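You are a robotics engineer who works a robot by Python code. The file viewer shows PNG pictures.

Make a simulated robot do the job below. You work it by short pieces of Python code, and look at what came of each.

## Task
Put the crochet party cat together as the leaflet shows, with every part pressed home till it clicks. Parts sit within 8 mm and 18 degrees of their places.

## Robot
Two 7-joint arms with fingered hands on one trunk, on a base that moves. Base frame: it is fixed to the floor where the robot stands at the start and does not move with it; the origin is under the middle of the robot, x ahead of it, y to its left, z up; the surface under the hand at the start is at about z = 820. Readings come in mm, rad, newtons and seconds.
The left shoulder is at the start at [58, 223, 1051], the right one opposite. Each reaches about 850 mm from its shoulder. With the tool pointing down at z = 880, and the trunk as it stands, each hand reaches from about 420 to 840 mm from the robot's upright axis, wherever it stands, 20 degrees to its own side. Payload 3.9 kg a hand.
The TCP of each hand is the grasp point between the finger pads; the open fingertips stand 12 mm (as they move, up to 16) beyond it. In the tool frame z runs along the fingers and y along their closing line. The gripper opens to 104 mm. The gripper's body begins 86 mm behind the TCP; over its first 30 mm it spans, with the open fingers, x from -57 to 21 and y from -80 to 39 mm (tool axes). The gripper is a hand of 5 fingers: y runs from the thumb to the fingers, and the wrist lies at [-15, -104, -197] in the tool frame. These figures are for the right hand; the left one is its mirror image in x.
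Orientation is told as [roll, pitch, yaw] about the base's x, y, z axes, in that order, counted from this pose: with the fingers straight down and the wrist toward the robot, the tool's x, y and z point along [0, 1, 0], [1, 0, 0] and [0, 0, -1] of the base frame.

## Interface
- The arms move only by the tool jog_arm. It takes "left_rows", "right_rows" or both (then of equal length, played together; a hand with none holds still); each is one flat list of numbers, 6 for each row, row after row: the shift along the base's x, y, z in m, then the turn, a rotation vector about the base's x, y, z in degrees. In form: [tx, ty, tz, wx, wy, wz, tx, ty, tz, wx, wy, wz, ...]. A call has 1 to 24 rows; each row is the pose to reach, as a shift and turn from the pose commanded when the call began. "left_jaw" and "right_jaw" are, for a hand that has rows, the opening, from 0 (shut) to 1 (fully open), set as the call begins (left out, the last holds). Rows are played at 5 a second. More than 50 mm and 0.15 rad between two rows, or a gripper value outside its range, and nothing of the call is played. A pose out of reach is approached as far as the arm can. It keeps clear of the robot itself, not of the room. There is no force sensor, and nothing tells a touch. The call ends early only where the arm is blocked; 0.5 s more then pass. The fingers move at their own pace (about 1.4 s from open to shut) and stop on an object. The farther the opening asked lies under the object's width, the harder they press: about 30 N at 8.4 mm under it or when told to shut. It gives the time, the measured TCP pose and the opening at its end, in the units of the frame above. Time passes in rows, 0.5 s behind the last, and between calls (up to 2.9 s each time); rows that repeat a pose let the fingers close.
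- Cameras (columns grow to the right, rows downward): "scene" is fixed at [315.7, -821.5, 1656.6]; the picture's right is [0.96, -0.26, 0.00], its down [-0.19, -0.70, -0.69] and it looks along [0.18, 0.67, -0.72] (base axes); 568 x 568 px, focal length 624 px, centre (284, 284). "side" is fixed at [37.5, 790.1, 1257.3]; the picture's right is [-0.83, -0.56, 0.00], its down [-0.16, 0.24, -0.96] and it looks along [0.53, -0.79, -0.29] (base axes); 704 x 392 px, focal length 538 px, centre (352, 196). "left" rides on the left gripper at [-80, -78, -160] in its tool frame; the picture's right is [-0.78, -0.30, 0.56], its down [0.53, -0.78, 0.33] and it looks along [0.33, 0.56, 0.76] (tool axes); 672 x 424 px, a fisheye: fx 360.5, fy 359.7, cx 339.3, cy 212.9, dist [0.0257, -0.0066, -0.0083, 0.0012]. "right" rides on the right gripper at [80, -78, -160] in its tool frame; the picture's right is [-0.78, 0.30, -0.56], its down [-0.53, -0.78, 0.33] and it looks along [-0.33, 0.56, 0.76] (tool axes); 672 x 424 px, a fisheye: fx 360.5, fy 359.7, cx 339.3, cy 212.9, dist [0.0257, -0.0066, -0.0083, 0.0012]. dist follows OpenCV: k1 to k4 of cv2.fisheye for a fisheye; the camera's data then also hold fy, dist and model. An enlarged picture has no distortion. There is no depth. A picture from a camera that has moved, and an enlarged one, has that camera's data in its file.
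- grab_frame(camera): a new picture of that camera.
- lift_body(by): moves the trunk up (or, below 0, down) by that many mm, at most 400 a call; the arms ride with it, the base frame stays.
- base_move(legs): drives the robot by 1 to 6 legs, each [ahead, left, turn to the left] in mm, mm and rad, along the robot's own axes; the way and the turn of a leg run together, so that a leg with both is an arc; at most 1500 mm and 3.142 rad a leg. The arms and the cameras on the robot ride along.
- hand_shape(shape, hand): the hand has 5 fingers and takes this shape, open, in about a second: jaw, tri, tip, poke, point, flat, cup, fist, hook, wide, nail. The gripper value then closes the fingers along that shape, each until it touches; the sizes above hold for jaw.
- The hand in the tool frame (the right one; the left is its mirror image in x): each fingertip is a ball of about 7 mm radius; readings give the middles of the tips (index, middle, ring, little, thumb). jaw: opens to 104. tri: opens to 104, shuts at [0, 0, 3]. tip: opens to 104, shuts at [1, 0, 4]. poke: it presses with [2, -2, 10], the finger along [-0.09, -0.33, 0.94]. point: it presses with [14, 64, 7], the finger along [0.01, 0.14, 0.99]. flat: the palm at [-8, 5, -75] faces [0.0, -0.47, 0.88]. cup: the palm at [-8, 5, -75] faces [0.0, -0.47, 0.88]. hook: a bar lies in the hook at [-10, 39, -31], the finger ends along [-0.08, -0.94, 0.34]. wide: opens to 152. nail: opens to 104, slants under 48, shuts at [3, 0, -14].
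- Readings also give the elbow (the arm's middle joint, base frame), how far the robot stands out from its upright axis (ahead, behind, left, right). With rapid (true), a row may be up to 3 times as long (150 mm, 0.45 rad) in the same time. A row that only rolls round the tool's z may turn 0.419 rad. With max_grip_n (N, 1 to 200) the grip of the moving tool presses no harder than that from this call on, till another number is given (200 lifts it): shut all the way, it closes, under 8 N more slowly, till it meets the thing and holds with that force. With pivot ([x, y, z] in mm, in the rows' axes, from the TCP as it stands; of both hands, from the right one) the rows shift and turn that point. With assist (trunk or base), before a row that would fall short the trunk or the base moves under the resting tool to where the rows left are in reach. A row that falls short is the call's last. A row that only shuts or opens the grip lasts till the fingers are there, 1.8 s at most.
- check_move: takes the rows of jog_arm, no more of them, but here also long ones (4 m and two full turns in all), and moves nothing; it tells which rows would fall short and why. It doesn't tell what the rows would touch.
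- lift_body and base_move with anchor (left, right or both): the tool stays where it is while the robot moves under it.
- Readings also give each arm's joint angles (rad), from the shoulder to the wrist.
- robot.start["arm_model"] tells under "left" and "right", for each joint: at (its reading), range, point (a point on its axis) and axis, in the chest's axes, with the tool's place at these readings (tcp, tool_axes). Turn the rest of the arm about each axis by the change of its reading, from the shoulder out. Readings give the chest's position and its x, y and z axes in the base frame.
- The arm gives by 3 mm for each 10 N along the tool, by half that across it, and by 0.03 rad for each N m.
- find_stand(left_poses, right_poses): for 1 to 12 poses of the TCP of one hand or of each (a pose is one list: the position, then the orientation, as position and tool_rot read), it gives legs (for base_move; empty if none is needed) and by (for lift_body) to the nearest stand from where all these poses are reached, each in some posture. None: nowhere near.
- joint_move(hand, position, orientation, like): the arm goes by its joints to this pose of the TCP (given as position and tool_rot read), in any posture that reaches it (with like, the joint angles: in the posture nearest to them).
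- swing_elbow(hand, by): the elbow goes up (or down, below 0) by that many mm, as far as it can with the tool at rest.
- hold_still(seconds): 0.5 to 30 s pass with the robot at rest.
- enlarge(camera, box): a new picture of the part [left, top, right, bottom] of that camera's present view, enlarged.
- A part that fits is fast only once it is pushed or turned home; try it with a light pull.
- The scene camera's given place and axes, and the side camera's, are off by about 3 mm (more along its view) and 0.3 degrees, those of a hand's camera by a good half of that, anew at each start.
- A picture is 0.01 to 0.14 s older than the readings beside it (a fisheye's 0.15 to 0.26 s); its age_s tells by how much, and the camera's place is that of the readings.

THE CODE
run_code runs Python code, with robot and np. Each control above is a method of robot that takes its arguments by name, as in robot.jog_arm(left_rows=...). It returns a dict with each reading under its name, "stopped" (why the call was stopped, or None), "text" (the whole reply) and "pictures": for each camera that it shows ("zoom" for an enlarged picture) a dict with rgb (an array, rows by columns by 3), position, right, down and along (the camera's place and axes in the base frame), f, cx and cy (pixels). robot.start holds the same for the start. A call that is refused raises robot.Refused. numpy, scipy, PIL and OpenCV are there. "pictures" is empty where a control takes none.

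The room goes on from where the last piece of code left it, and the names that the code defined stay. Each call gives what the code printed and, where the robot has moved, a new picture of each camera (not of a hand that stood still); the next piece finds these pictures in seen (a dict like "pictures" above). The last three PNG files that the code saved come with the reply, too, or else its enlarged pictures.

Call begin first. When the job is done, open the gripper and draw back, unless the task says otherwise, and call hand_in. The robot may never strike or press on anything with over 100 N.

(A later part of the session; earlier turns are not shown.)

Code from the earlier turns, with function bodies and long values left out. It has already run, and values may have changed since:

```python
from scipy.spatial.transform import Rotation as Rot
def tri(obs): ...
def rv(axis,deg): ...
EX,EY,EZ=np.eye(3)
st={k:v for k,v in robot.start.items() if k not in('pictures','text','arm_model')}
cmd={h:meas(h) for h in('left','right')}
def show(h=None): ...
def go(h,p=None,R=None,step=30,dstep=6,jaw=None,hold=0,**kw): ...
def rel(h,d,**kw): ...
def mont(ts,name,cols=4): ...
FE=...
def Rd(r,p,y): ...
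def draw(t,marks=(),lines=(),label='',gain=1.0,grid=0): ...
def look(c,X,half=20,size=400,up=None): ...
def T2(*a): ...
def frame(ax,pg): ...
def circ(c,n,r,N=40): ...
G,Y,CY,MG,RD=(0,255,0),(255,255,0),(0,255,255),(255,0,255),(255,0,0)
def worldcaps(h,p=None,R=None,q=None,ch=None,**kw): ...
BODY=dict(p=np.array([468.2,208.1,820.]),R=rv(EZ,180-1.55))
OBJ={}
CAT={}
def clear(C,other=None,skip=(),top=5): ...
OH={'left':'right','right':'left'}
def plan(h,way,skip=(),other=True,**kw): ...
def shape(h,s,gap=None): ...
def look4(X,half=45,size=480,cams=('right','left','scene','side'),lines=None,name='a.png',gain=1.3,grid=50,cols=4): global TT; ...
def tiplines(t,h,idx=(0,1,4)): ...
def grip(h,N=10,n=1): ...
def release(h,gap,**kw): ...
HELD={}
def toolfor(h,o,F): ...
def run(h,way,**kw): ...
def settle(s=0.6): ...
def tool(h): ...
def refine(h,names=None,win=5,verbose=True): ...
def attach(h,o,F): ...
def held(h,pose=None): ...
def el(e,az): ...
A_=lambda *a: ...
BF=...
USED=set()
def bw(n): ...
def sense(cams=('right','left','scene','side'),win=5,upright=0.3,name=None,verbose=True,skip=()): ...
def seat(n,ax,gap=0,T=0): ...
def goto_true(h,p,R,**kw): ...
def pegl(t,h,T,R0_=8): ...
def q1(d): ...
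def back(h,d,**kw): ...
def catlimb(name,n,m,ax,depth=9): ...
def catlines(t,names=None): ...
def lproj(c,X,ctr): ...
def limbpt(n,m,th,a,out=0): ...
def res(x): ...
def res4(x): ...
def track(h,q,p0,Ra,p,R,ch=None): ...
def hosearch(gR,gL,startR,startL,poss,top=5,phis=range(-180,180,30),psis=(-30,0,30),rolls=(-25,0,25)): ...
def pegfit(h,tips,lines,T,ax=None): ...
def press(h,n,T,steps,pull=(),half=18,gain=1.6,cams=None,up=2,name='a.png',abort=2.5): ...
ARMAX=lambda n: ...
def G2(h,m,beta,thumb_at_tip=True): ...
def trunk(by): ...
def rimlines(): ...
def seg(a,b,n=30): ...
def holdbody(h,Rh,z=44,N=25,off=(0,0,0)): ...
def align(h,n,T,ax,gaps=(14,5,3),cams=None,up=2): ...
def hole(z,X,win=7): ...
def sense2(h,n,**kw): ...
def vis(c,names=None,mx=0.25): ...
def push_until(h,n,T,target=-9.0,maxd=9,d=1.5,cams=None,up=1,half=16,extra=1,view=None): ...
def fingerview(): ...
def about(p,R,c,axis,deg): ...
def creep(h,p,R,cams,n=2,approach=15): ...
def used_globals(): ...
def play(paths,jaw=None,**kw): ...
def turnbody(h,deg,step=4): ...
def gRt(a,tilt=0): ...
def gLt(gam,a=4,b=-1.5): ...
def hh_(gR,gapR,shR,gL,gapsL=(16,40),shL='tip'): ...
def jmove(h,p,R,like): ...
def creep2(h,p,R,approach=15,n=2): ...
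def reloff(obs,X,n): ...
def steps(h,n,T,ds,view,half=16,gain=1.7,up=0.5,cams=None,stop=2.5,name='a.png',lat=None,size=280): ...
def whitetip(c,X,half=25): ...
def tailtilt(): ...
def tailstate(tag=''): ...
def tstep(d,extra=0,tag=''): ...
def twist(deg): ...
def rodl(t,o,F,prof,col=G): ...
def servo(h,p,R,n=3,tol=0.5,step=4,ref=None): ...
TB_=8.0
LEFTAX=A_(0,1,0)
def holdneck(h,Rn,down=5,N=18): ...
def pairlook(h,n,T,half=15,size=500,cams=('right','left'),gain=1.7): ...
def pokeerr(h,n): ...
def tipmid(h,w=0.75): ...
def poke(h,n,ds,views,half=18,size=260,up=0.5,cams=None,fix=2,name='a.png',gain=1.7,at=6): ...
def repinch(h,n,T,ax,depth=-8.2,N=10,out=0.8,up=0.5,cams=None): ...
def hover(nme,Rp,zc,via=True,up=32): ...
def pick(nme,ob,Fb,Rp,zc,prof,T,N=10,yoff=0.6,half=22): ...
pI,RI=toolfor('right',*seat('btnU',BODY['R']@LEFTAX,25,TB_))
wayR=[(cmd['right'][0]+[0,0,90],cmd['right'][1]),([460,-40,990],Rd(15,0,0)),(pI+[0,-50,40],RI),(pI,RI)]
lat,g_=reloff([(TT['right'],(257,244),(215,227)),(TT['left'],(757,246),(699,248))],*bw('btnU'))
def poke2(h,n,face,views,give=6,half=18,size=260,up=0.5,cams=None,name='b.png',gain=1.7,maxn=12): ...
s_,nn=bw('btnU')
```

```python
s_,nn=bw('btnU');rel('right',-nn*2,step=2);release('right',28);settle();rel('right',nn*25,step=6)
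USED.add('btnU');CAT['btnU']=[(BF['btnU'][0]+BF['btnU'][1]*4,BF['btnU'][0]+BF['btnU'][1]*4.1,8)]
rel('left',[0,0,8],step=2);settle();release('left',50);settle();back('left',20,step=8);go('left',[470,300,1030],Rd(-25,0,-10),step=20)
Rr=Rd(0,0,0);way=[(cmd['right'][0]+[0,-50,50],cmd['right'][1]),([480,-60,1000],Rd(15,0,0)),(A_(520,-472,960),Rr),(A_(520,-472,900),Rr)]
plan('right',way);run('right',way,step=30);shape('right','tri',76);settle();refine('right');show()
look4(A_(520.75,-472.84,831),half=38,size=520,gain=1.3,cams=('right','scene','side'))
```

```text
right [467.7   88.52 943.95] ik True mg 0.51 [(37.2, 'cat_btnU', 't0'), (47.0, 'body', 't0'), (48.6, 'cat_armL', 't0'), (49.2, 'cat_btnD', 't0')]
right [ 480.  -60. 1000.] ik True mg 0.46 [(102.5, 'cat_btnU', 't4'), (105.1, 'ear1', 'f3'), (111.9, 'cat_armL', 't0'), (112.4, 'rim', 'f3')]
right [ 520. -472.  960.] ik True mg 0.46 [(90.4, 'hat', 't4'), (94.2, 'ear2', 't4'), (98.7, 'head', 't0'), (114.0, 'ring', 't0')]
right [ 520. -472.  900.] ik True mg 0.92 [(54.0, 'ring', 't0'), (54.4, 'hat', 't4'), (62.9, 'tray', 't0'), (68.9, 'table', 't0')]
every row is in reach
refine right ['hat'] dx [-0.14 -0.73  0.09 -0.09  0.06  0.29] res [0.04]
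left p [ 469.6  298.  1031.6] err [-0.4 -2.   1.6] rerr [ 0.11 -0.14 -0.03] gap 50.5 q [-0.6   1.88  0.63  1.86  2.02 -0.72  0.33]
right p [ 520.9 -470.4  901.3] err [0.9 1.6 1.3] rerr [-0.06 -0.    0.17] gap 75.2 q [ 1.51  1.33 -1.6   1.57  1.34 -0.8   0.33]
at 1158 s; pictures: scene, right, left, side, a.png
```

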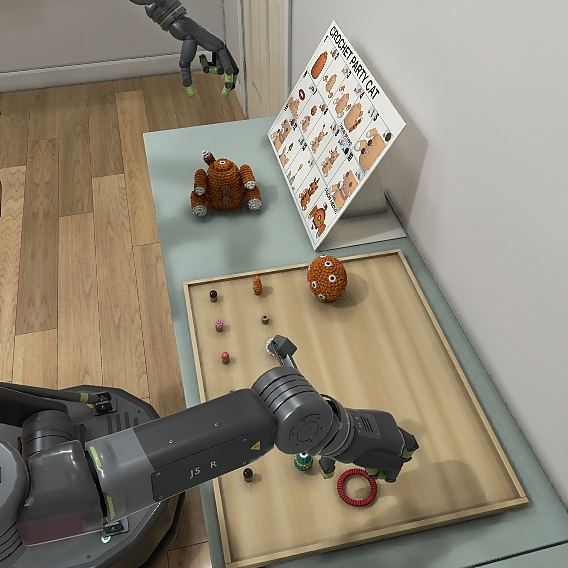

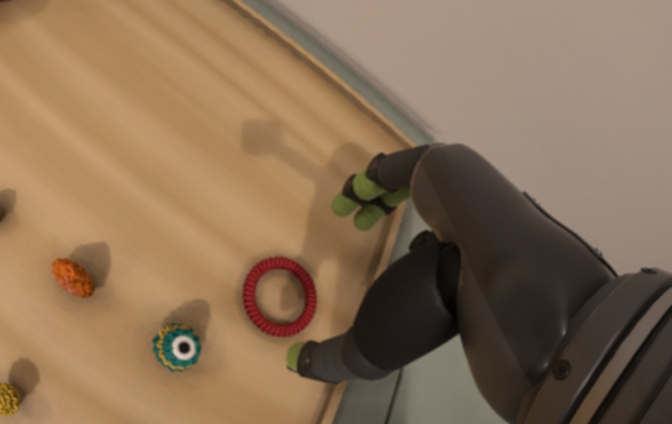

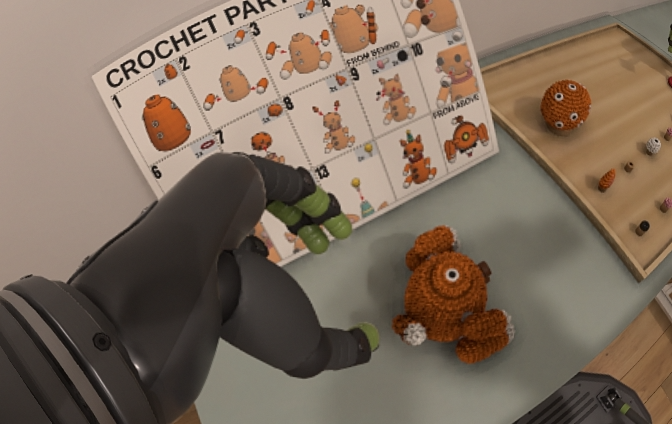

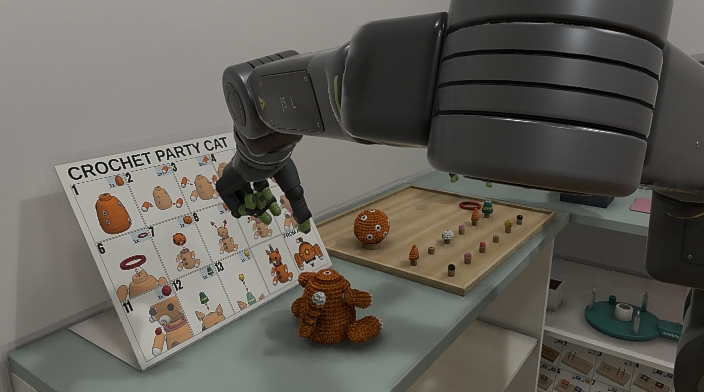

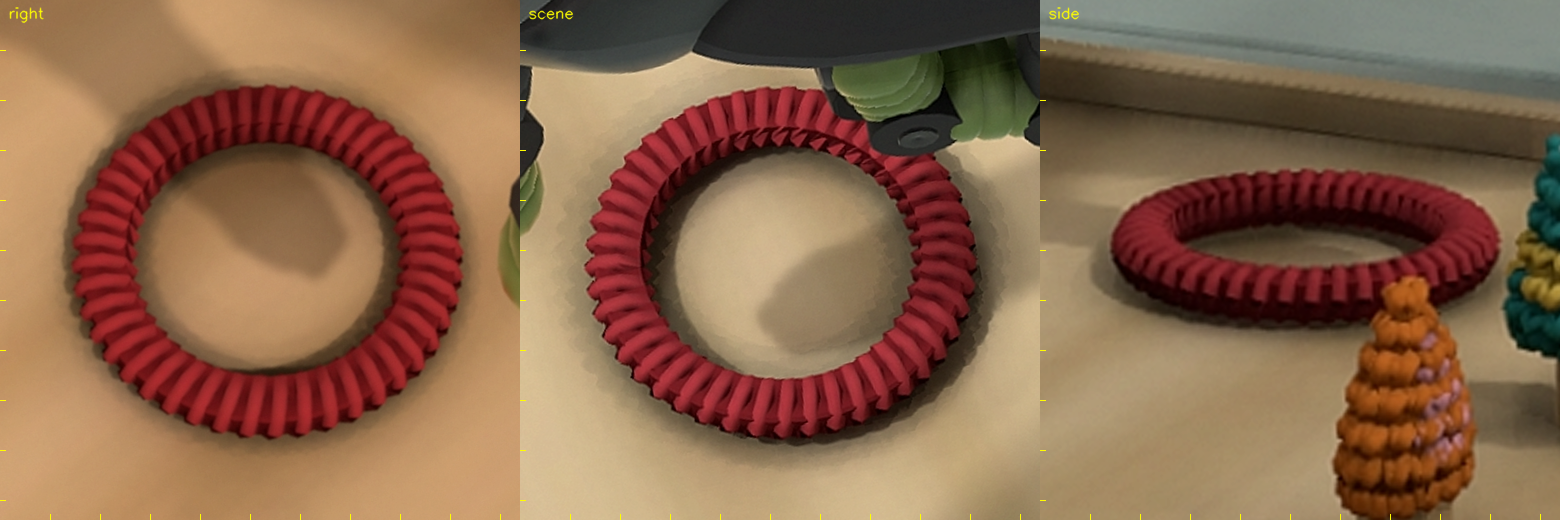

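```python
cr=T2((TT['right'],267,261),(TT['scene'],261,263),(TT['side'],265,246));print(cr)
Rr=Rd(0,0,0);pp=A_(cr[0]+0.5,cr[1],837.3+3.5)
print(clear(worldcaps('right',pp,Rr),skip=('ring',)))
goto_true('right',pp+[0,0,12],Rr,step=12);settle();refine('right');servo('right',pp,Rr,step=3,n=1);show('right');print(st['right_fingertips'])
look4(cr,half=55,size=560,gain=1.3,cams=('right','scene','side'),lines=lambda t:[(circ(cr,EZ,28),G)]+tiplines(t,'right'))
```

```text
tri resid [0.79 0.52 0.52]
[ 520.01 -473.51  832.52]
[(2.2, 'tray', 't0'), (8.2, 'table', 't0'), (28.1, 'hat', 'th'), (40.0, 'rim', 'f3'), (93.9, 'eye2', 'th')]
refine right ['hat'] dx [ 0.05 -0.69  0.13  0.11  0.06  0.22] res [0.04]
final err [-0.17  0.07  0.89]
right p [ 520.4 -472.3  841.7] err [0.11 0.77 0.35] rerr [ 0.04  0.19 -0.14] gap 75.2 q [ 1.39  1.3  -1.64  1.52  1.29 -0.66  0.37]
[[8.6, 45.2, 5.1], [-9.1, 45.9, 4.9], [-25.8, -6.7, -55.3], [-36.2, -8.0, -61.4], [0.2, -46.5, 2.4]]
at 1162 s; pictures: scene, right, side, a.png
```

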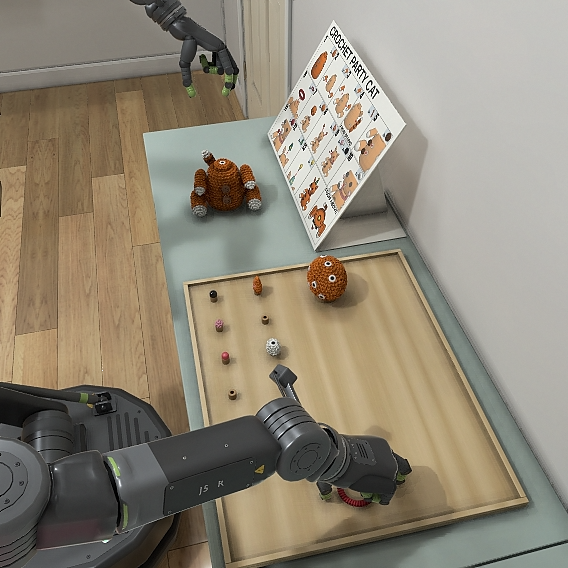

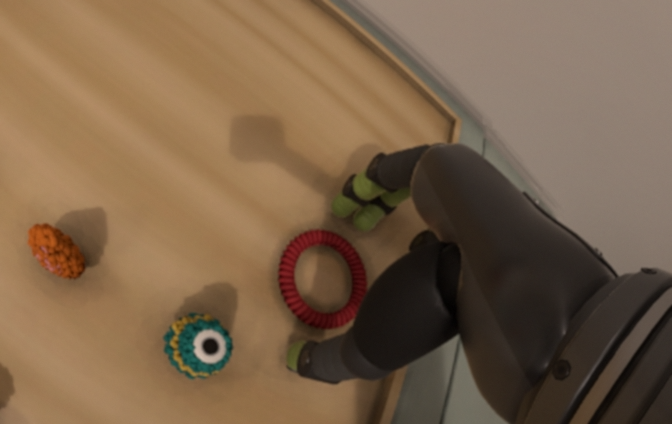

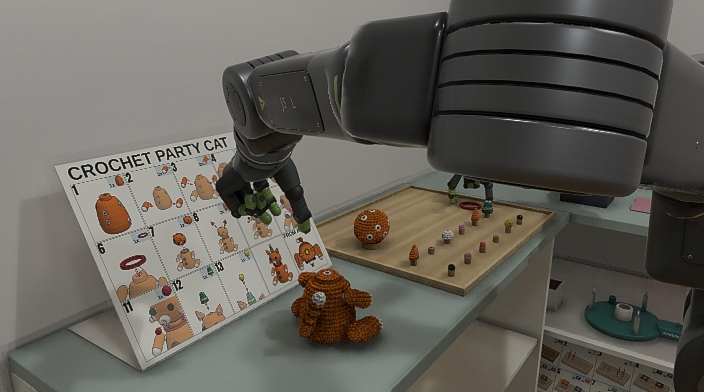

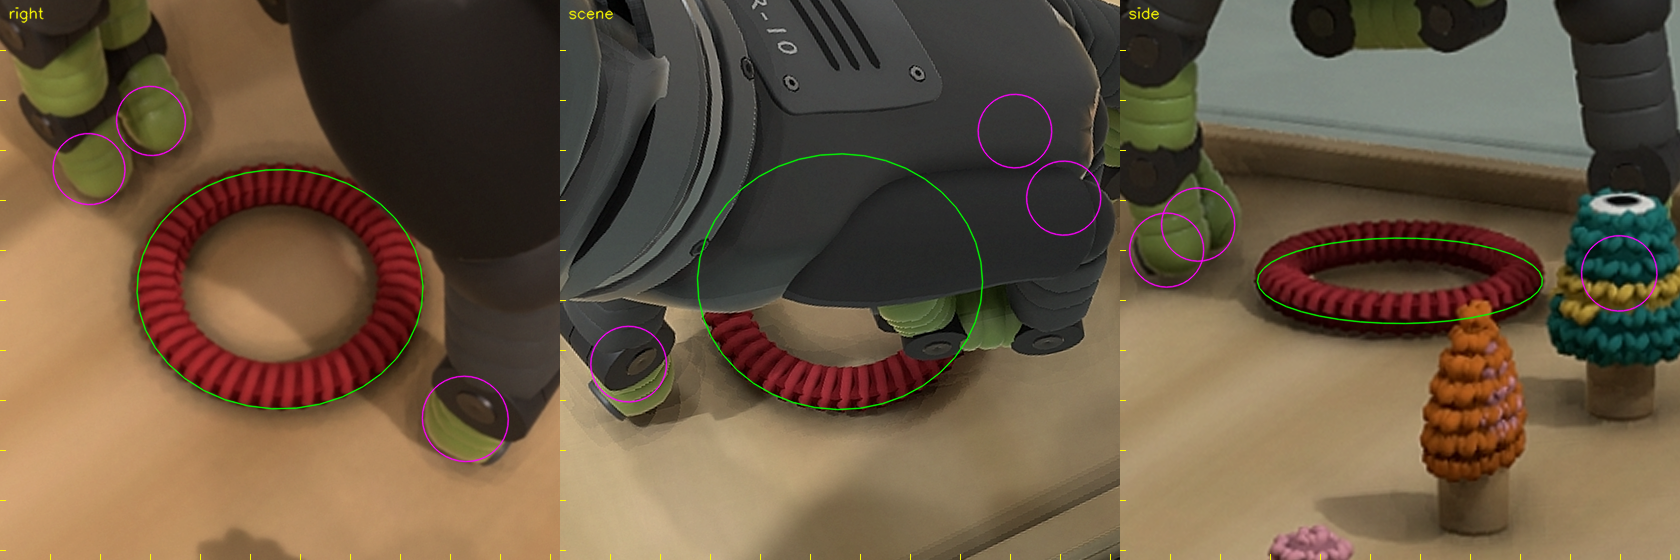

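```python
go('right',cmd['right'][0]+[0,0,-1.8],rv(EY,-1.5)@cmd['right'][1]);settle();show('right')
grip('right',4);grip('right',6);settle();refine('right');show('right');attach('right',cr,frame(EX,-EZ))
rel('right',[0,0,10],step=4);settle();refine('right');print(st['right_finger_gap'],st['right_fingertips'])
o2,F2=held('right')
look4(o2,half=48,size=560,gain=1.3,cams=('right','scene','side'),lines=lambda t:[(circ(o2,F2[:,1],28),G)]+tiplines(t,'right'))
```

```text
right p [ 519.7 -472.5  840.2] err [-0.59  0.57  0.65] rerr [ 0.15  0.31 -0.14] gap 75.1 q [ 1.38  1.31 -1.64  1.53  1.27 -0.63  0.39]
right gap 50.4 [[8.6, 29.4, 3.6], [-8.5, 29.9, 4.2], [-25.3, -6.8, -60.9], [-35.7, -7.8, -66.3], [0.2, -37.0, 2.8]]
right gap 50.0 [[8.6, 29.4, 3.6], [-8.5, 29.9, 4.2], [-24.9, -4.1, -64.9], [-36.3, -6.4, -70.2], [0.2, -37.0, 2.8]]
refine right ['hat'] dx [ 0.43 -0.34  0.13  0.1   0.12 -0.  ] res [0.03]
right p [ 519.  -472.6  840.8] err [-1.29  0.47  1.25] rerr [ 0.1   0.49 -0.2 ] gap 50.0 q [ 1.38  1.31 -1.64  1.53  1.27 -0.63  0.39]
refine right ['hat'] dx [-0.59 -0.95  0.09  0.12 -0.04  0.47] res [0.06]
49.9 [[8.6, 29.4, 3.6], [-8.5, 29.9, 4.2], [-24.9, -4.1, -64.9], [-36.3, -6.4, -70.2], [0.2, -37.0, 2.8]]
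at 1169 s; pictures: scene, right, side, a.png
```

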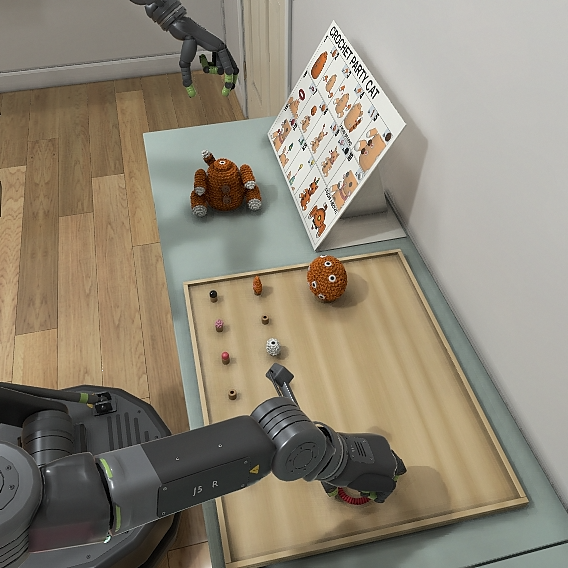

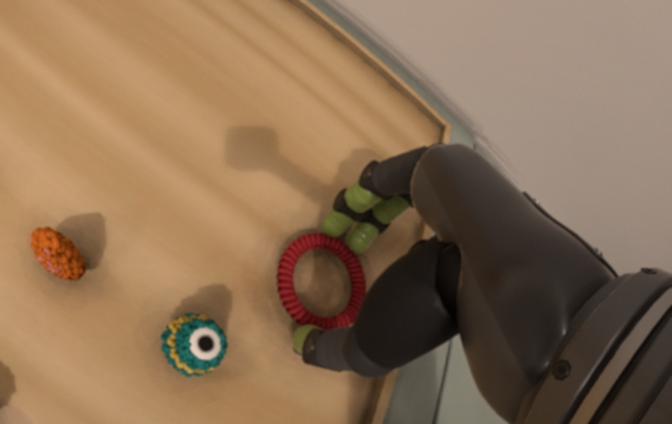

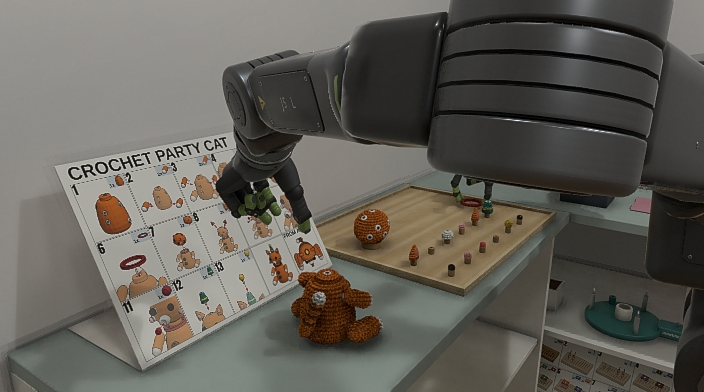

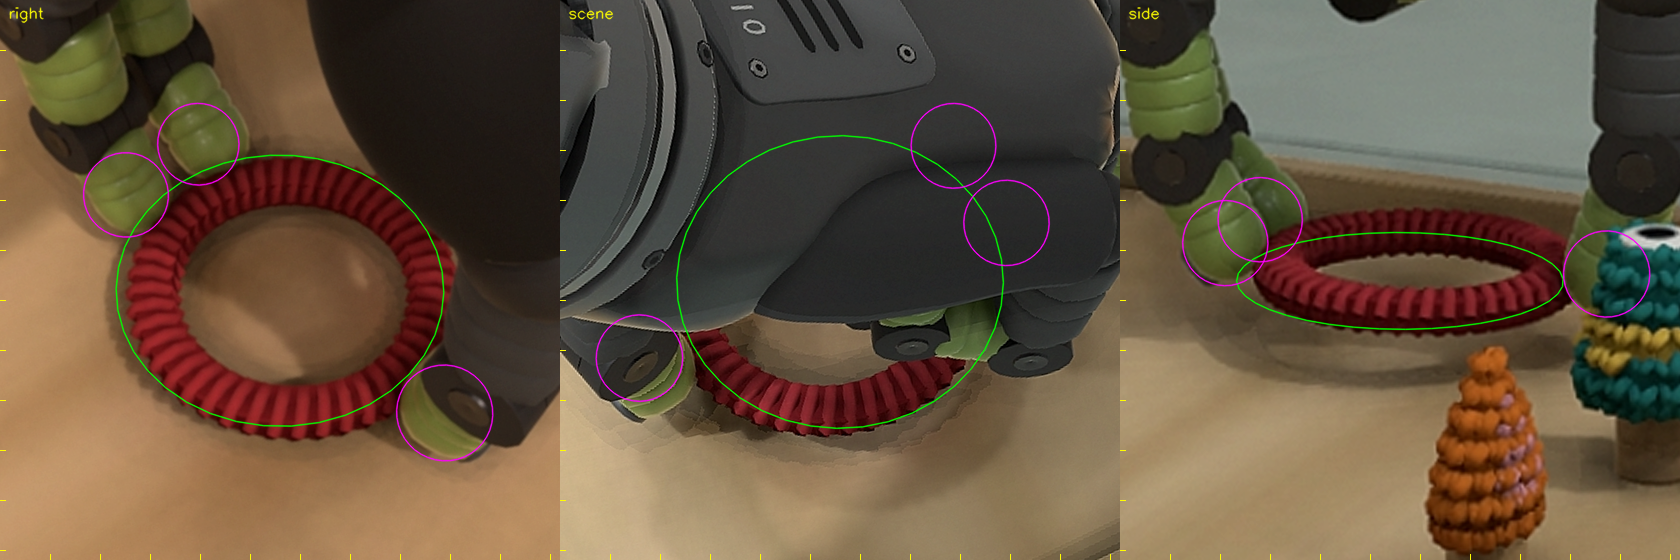

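```python
c2=T2((TT['right'],294,297),(TT['side'],297,272));print(c2-o2);attach('right',c2,F2);OBJ.pop('ring')
settle(2);print(st['right_finger_gap'],st['right_fingertips'])
Rr=rv(EZ,45)@cmd['right'][1];oc=BODY['p']+[0,0,135]
pr_=oc-Rr@HELD['right'][0]
way=[(cmd['right'][0]+[0,0,100],cmd['right'][1]),([540,-250,975],rv(EZ,20)@cmd['right'][1]),([490,60,985],Rr),(pr_+[0,0,20],Rr)]
go('left',[470,400,1000],Rd(-30,0,-10),step=25)
plan('right',way);run('right',way,step=20,dstep=4);settle();print(st['right_finger_gap']);sense()
o2,F2=held('right')
look4(o2+[0,0,-25],half=60,size=480,gain=1.3,lines=lambda t:[(circ(o2,F2[:,1],28),G),(circ(o2,F2[:,1],19.5),G)])
```

```text
[-4.49  1.84  2.22]
49.3 [[8.6, 29.4, 3.6], [-8.3, 29.5, 4.3], [-24.9, -4.1, -64.9], [-36.7, -5.6, -71.1], [0.2, -36.3, 3.6]]
right [ 520.29 -473.07  949.55] ik True mg 0.92 [(36.3, 'hat', 't4'), (36.5, 'tray', 't4'), (42.5, 'table', 't4'), (55.9, 'rim', 't1')]
right [ 540. -250.  975.] ik True mg 0.72 [(77.4, 'hat', 't4'), (86.6, 'ear2', 't4'), (112.7, 'head', 't0'), (112.8, 'chk2', 't4')]
right [490.  60. 985.] ik True mg 0.65 [(64.3, 'head', 't1'), (98.4, 'ear1', 't4'), (110.9, 'muz', 't4'), (114.5, 'cat_btnU', 't0')]
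right [476.1  209.25 981.6 ] ik True mg 0.32 [(50.8, 'body', 't4'), (62.9, 'cat_armL', 't1'), (67.5, 'cat_tail', 't0'), (67.6, 'cat_armR', 't4')]
every row is in reach
49.5
seen left:neck scene:neck side:neck +1 static
body [472.06 209.39 820.03] rpy [ -0.    -0.   -93.25] moved [ 0.26  1.41 -0.18 -0.   -0.   -0.  ] {'right': [-1.8, -0.32, -2.24], 'left': [2.15, 2.11, -1.27]}
at 1183 s; pictures: scene, right, left, side, z.png, a.png
```

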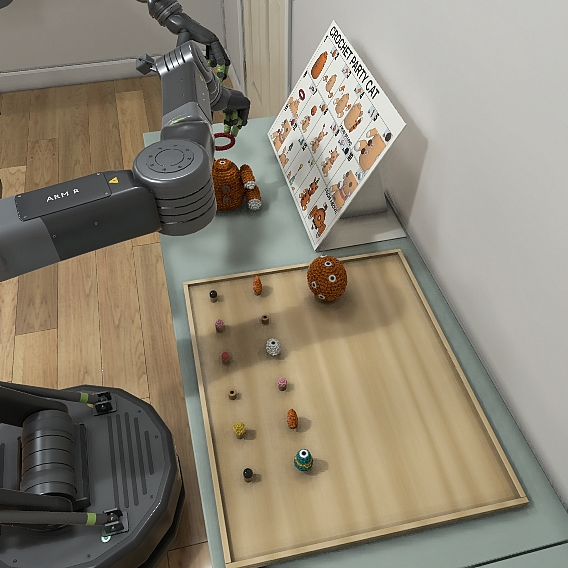

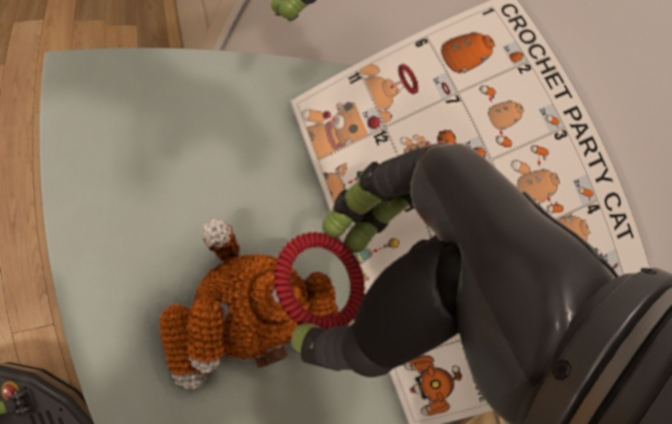

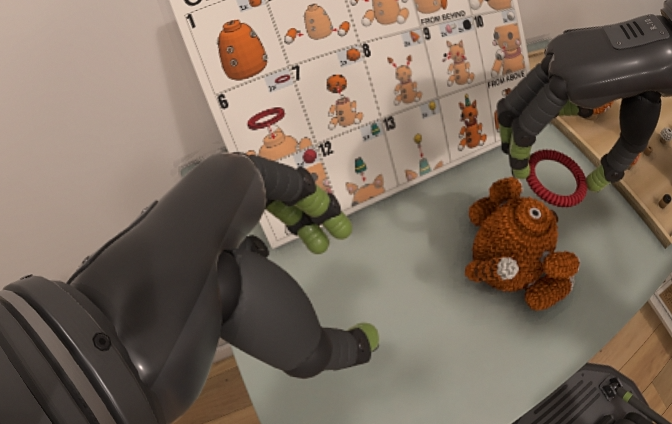

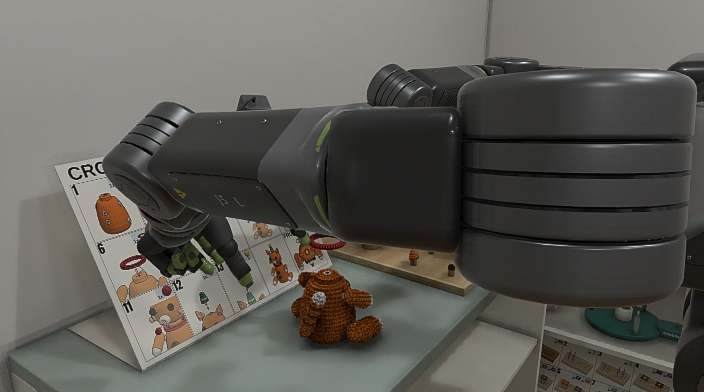

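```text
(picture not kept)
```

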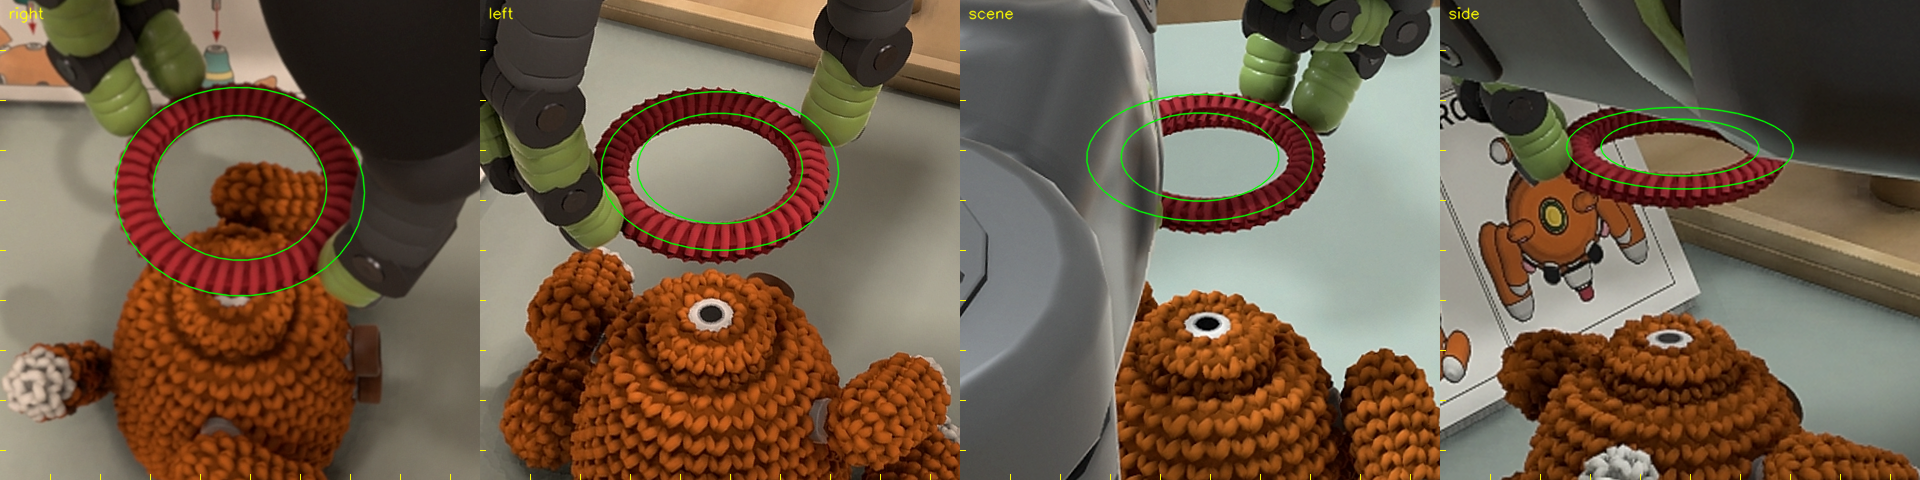

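```python
c2=T2((TT['right'],239,189),(TT['left'],232,176),(TT['scene'],253,165),(TT['side'],235,156));print(c2-o2);attach('right',c2,F2);print(HELD['right'])
def ringto(z):
    o_,F_=held('right');p_,R_=tool('right');Q=Rot.align_vectors([-EZ],[F_[:,1]])[0].as_matrix();R_=Q@R_
    goto_true('right',BODY['p']+[0,0,z]-R_@HELD['right'][0],R_,step=8);settle();sense(verbose=False);print('ring',held('right')[0]-BODY['p'])
ringto(118);ringto(108);ringto(100)
o2,F2=held('right');print(clear(worldcaps('right',tool('right')[0]+[0,0,-8],tool('right')[1])))
look4(o2,half=48,size=480,gain=1.3,lines=lambda t:[(circ(o2,F2[:,1],28),G),(circ(o2,F2[:,1],19.5),G)])
```

```text
tri resid [0.97 0.33 1.28 0.63]
[ 2.06  0.09 -3.33]
(array([ 0.71, -2.65,  9.65]), array([[ 0.01, -0.  ,  1.  ],
       [ 1.  , -0.02, -0.01],
       [ 0.02,  1.  ,  0.  ]]))
ring [  1.12   0.12 120.04]
ring [  1.14  -0.47 106.64]
ring [ 0.21  0.   99.75]
[(6.2, 'body', 't4'), (12.6, 'cat_armL', 't1'), (19.1, 'cat_armR', 't4'), (26.4, 'cat_btnU', 't4'), (30.9, 'cat_tail', 't0')]
at 1188 s; pictures: scene, right, side, z.png, a.png
```

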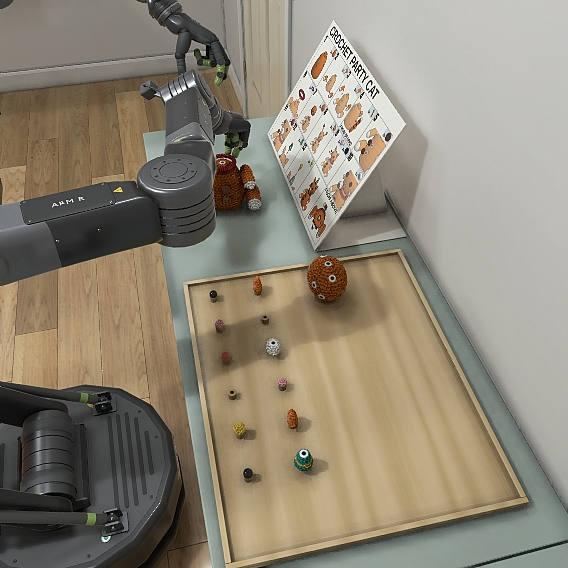

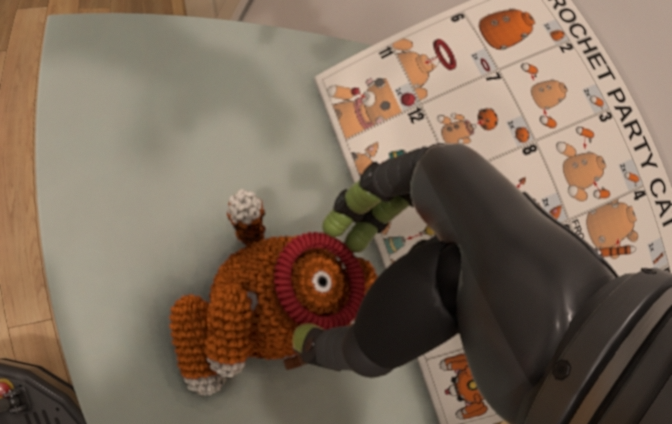

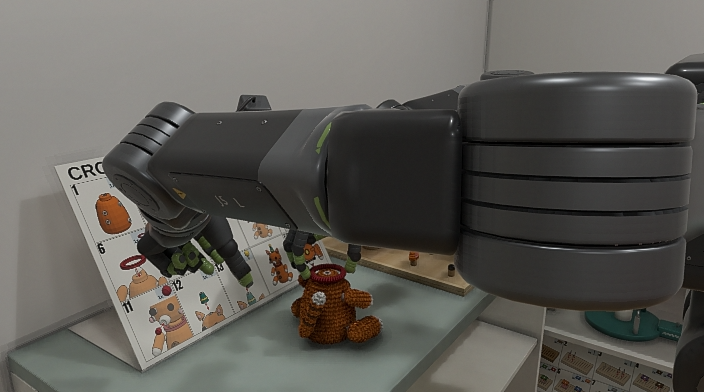

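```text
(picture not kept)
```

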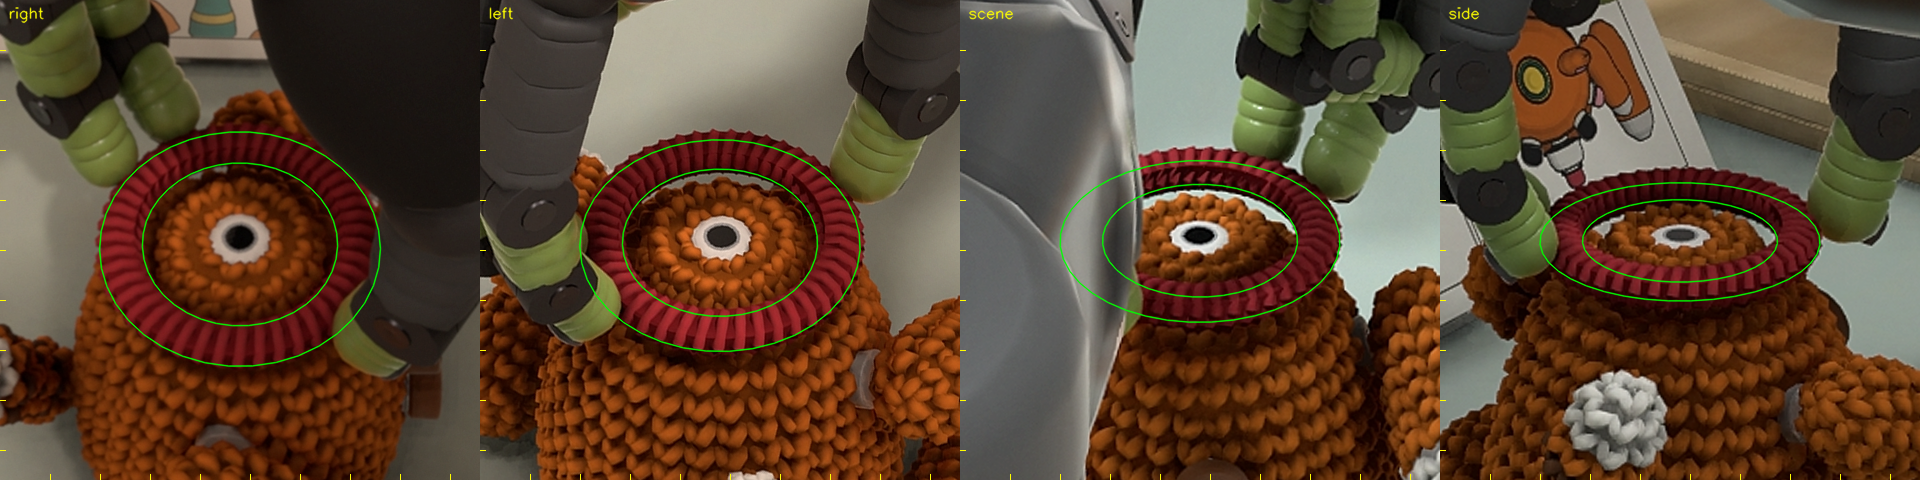

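```python
ts_=[];z0=(tool('right')[0]-cmd['right'][0])[2]
for i in range(7):
    rel('right',[0,0,-2],step=2);settle(0.5);sense(verbose=False,cams=('right','left','scene'));gv=(tool('right')[0]-cmd['right'][0])[2]-z0
    print('ring z %.1f give %.1f'%((held('right')[0]-BODY['p'])[2],gv),st['right_finger_gap'],BODY['p'])
    ts_.append(draw(look('side',BODY['p']+[0,0,95],42,260,EZ),gain=1.5,label='%.1f'%(held('right')[0]-BODY['p'])[2]))
    if gv>1.6: break
mont(ts_,'a.png',7)
```

```text
ring z 98.0 give 0.3 48.6 [472.05 209.23 820.17]
ring z 96.2 give 0.6 48.4 [472.02 209.18 820.18]
ring z 93.9 give 0.3 48.7 [472.03 209.17 820.19]
ring z 92.6 give 0.9 49.2 [472.02 209.28 820.12]
ring z 91.4 give 1.7 49.4 [472.   209.24 820.15]
at 1193 s; pictures: scene, right, side, z.png, a.png
```

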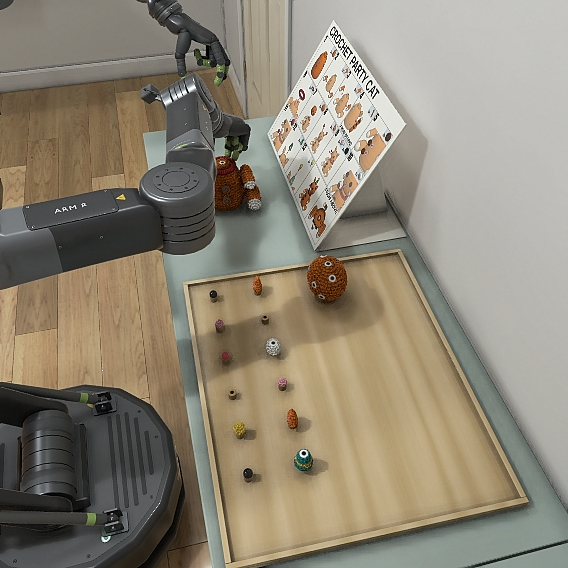

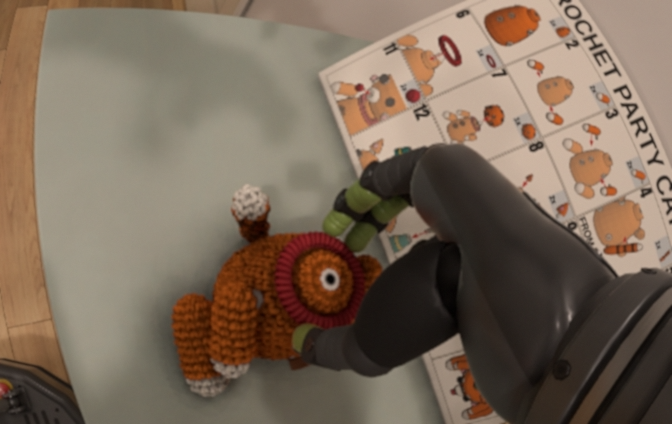

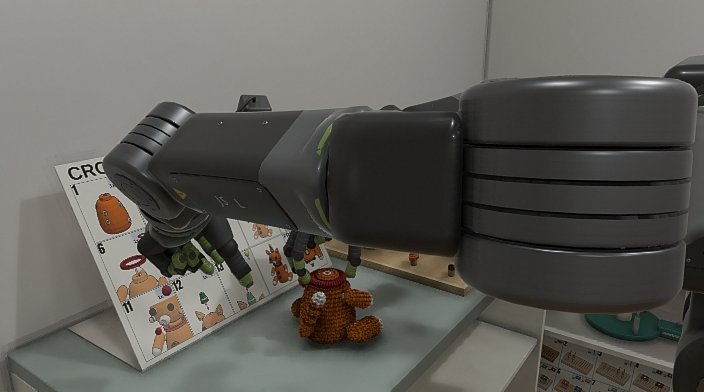

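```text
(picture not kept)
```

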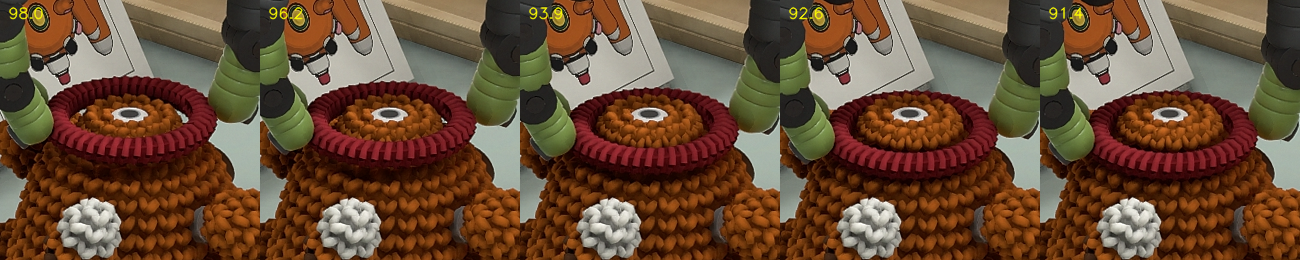

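```python
rel('right',[0,0,-2.5],step=2);settle();sense(verbose=False);print((tool('right')[0]-cmd['right'][0])[2]-z0,held('right')[0]-BODY['p'])
rel('right',[0,0,3.5],step=2);settle();release('right',66);settle();rel('right',[0,0,20],step=6);rel('right',[0,-60,50],step=20);settle();sense()
cc=BODY['p']+[0,0,92]
look4(BODY['p']+[0,0,75],half=65,size=480,gain=1.4,lines=lambda t:[(circ(cc,EZ,28),G)]+catlines(t,['tail','armL','armR']))
```

```text
3.971469034895563 [ 0.3   0.45 91.23]
seen right:neck left:neck side:neck +2 static
body [471.95 209.45 820.09] rpy [  0.    -0.   -93.25] moved [-0.09  0.03  0.02  0.   -0.   -0.  ] {'right': [-0.96, -0.11, -1.46], 'left': [1.95, 1.71, -1.4]}
at 1201 s; pictures: scene, right, side, z.png, a.png
```

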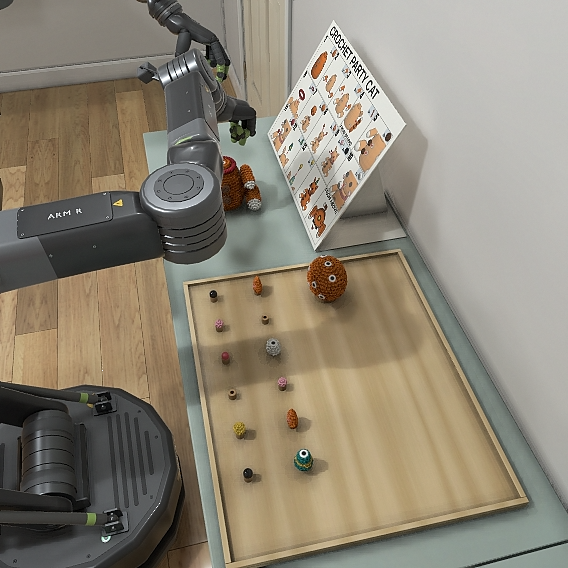

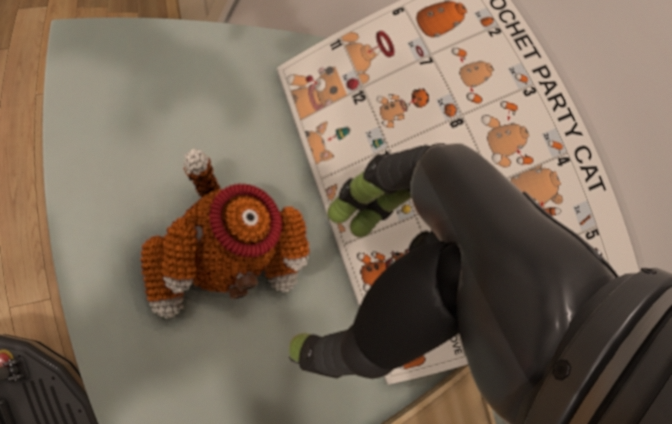

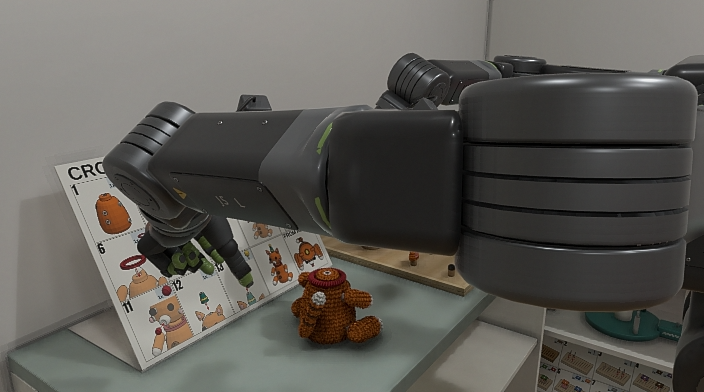

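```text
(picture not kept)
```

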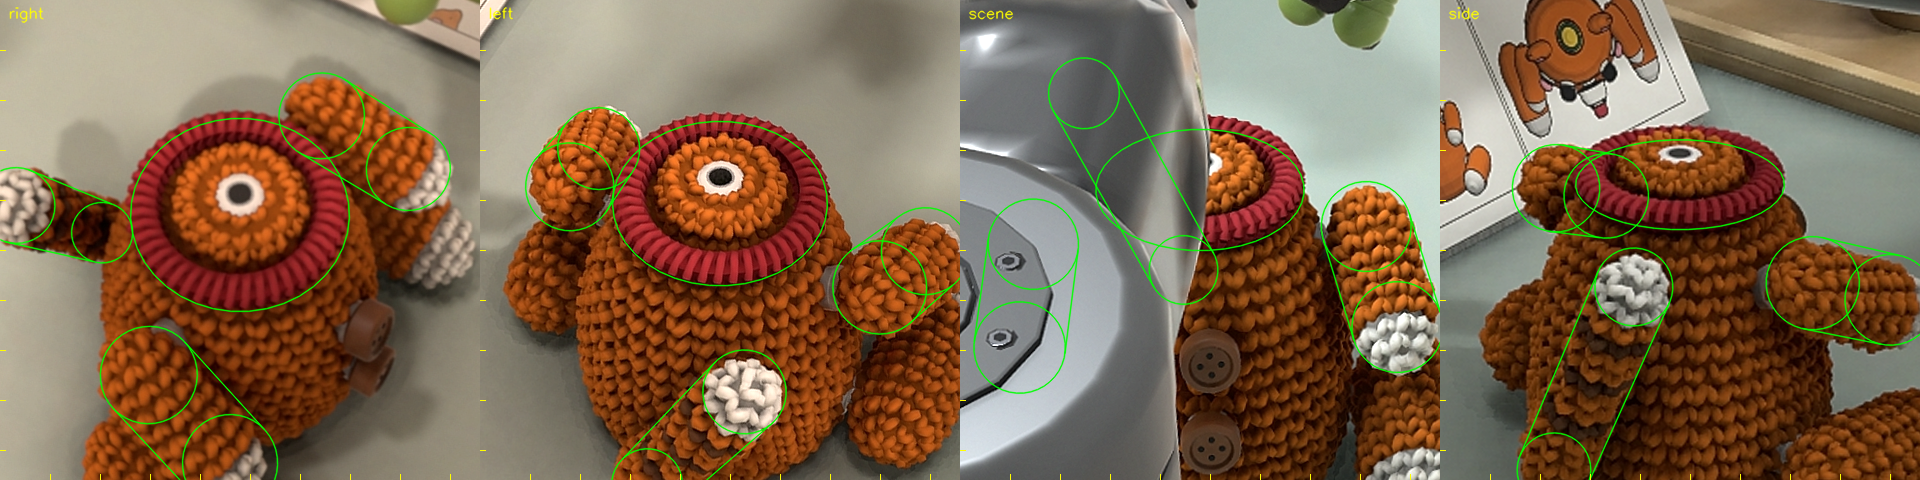

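```python
CAT['ring']=[(A_(24*np.cos(a),24*np.sin(a),92),A_(24*np.cos(a+np.pi/6),24*np.sin(a+np.pi/6),92),4.5) for a in np.arange(12)*np.pi/6]
HN=['headtop','hearL','hearR','heyeL','heyeR','hchkL','hchkR','hmuz']
hc=A_(592.6,-109.4,871);Rh=Rd(0,0,-20)
way=[([500,20,1020],Rd(0,0,10)),(hc+[-90,-40,70],Rd(0,-25,-10))]
release('right',104);plan('right',way);run('right',way,step=30);settle();refine('right')
OB_={n:[] for n in HN}
def collect(cams):
    ts=[]
    for c in cams:
        for n in vis(c,HN,0.3):
            t=look(c,FE[n],14,200);hh=None if t is None else hole(t,FE[n],5)
            if hh is not None: OB_[n].append((t,hh[0],hh[1]));ts.append(draw(t,marks=[(hh[:2],G)],label=c+' '+n))
    return ts
ts_=collect(('right','scene','side'))
way=[(hc+[-60,-110,70],Rd(25,-15,20))];plan('right',way);run('right',way,step=30);settle();refine('right');ts_+=collect(('right',))
mont(ts_,'a.png',9)
for n in HN:
    if len(OB_[n])>1: X,e_=tri(OB_[n]);print(n,X,X-FE[n],e_.round(2))
```

```text
right [ 500.   20. 1020.] ik True mg 0.55 [(77.4, 'cat_ring', 't0'), (77.8, 'body', 't0'), (83.9, 'cat_armL', 't0'), (103.5, 'cat_btnU', 't0')]
right [ 502.6 -149.4  941. ] ik True mg 0.31 [(57.2, 'head', 't0'), (69.0, 'ear1', 't4'), (77.1, 'chk1', 't4'), (82.0, 'muz', 't4')]
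every row is in reach
refine right ['headtop', 'muz', 'heyeL', 'hearR', 'heyeR', 'hmuz'] dx [-0.51  0.43 -0.04  0.3   0.26  0.05] res [0.08 0.05 0.1  0.09 0.07 0.34]
right [ 532.6 -219.4  941. ] ik True mg 0.31 [(57.4, 'head', 't0'), (58.7, 'muz', 't4'), (77.1, 'chk2', 't4'), (84.2, 'chk1', 't4')]
every row is in reach
refine right ['neck', 'headtop', 'muz', 'hearL', 'heyeL', 'hchkL'] dx [-0.13 -0.91  1.34  0.4   0.18 -0.53] res [0.03 0.16 0.13 0.2  0.13 0.52]
headtop [ 592.55 -109.39  907.45] [-0.03 -0.01 -0.06] [0.07 0.02 0.09]
hearL [ 591.21 -137.78  899.81] [ 0.08  0.2  -0.22] [0.04 0.04]
heyeL [ 561.81 -127.95  881.22] [ 0.01  0.09 -0.13] [0.03 0.04 0.06]
hchkL [ 571.81 -142.65  862.85] [-0.37 -0.9   1.13] [0.01 0.01]
at 1227 s; pictures: scene, right, side, a.png
```

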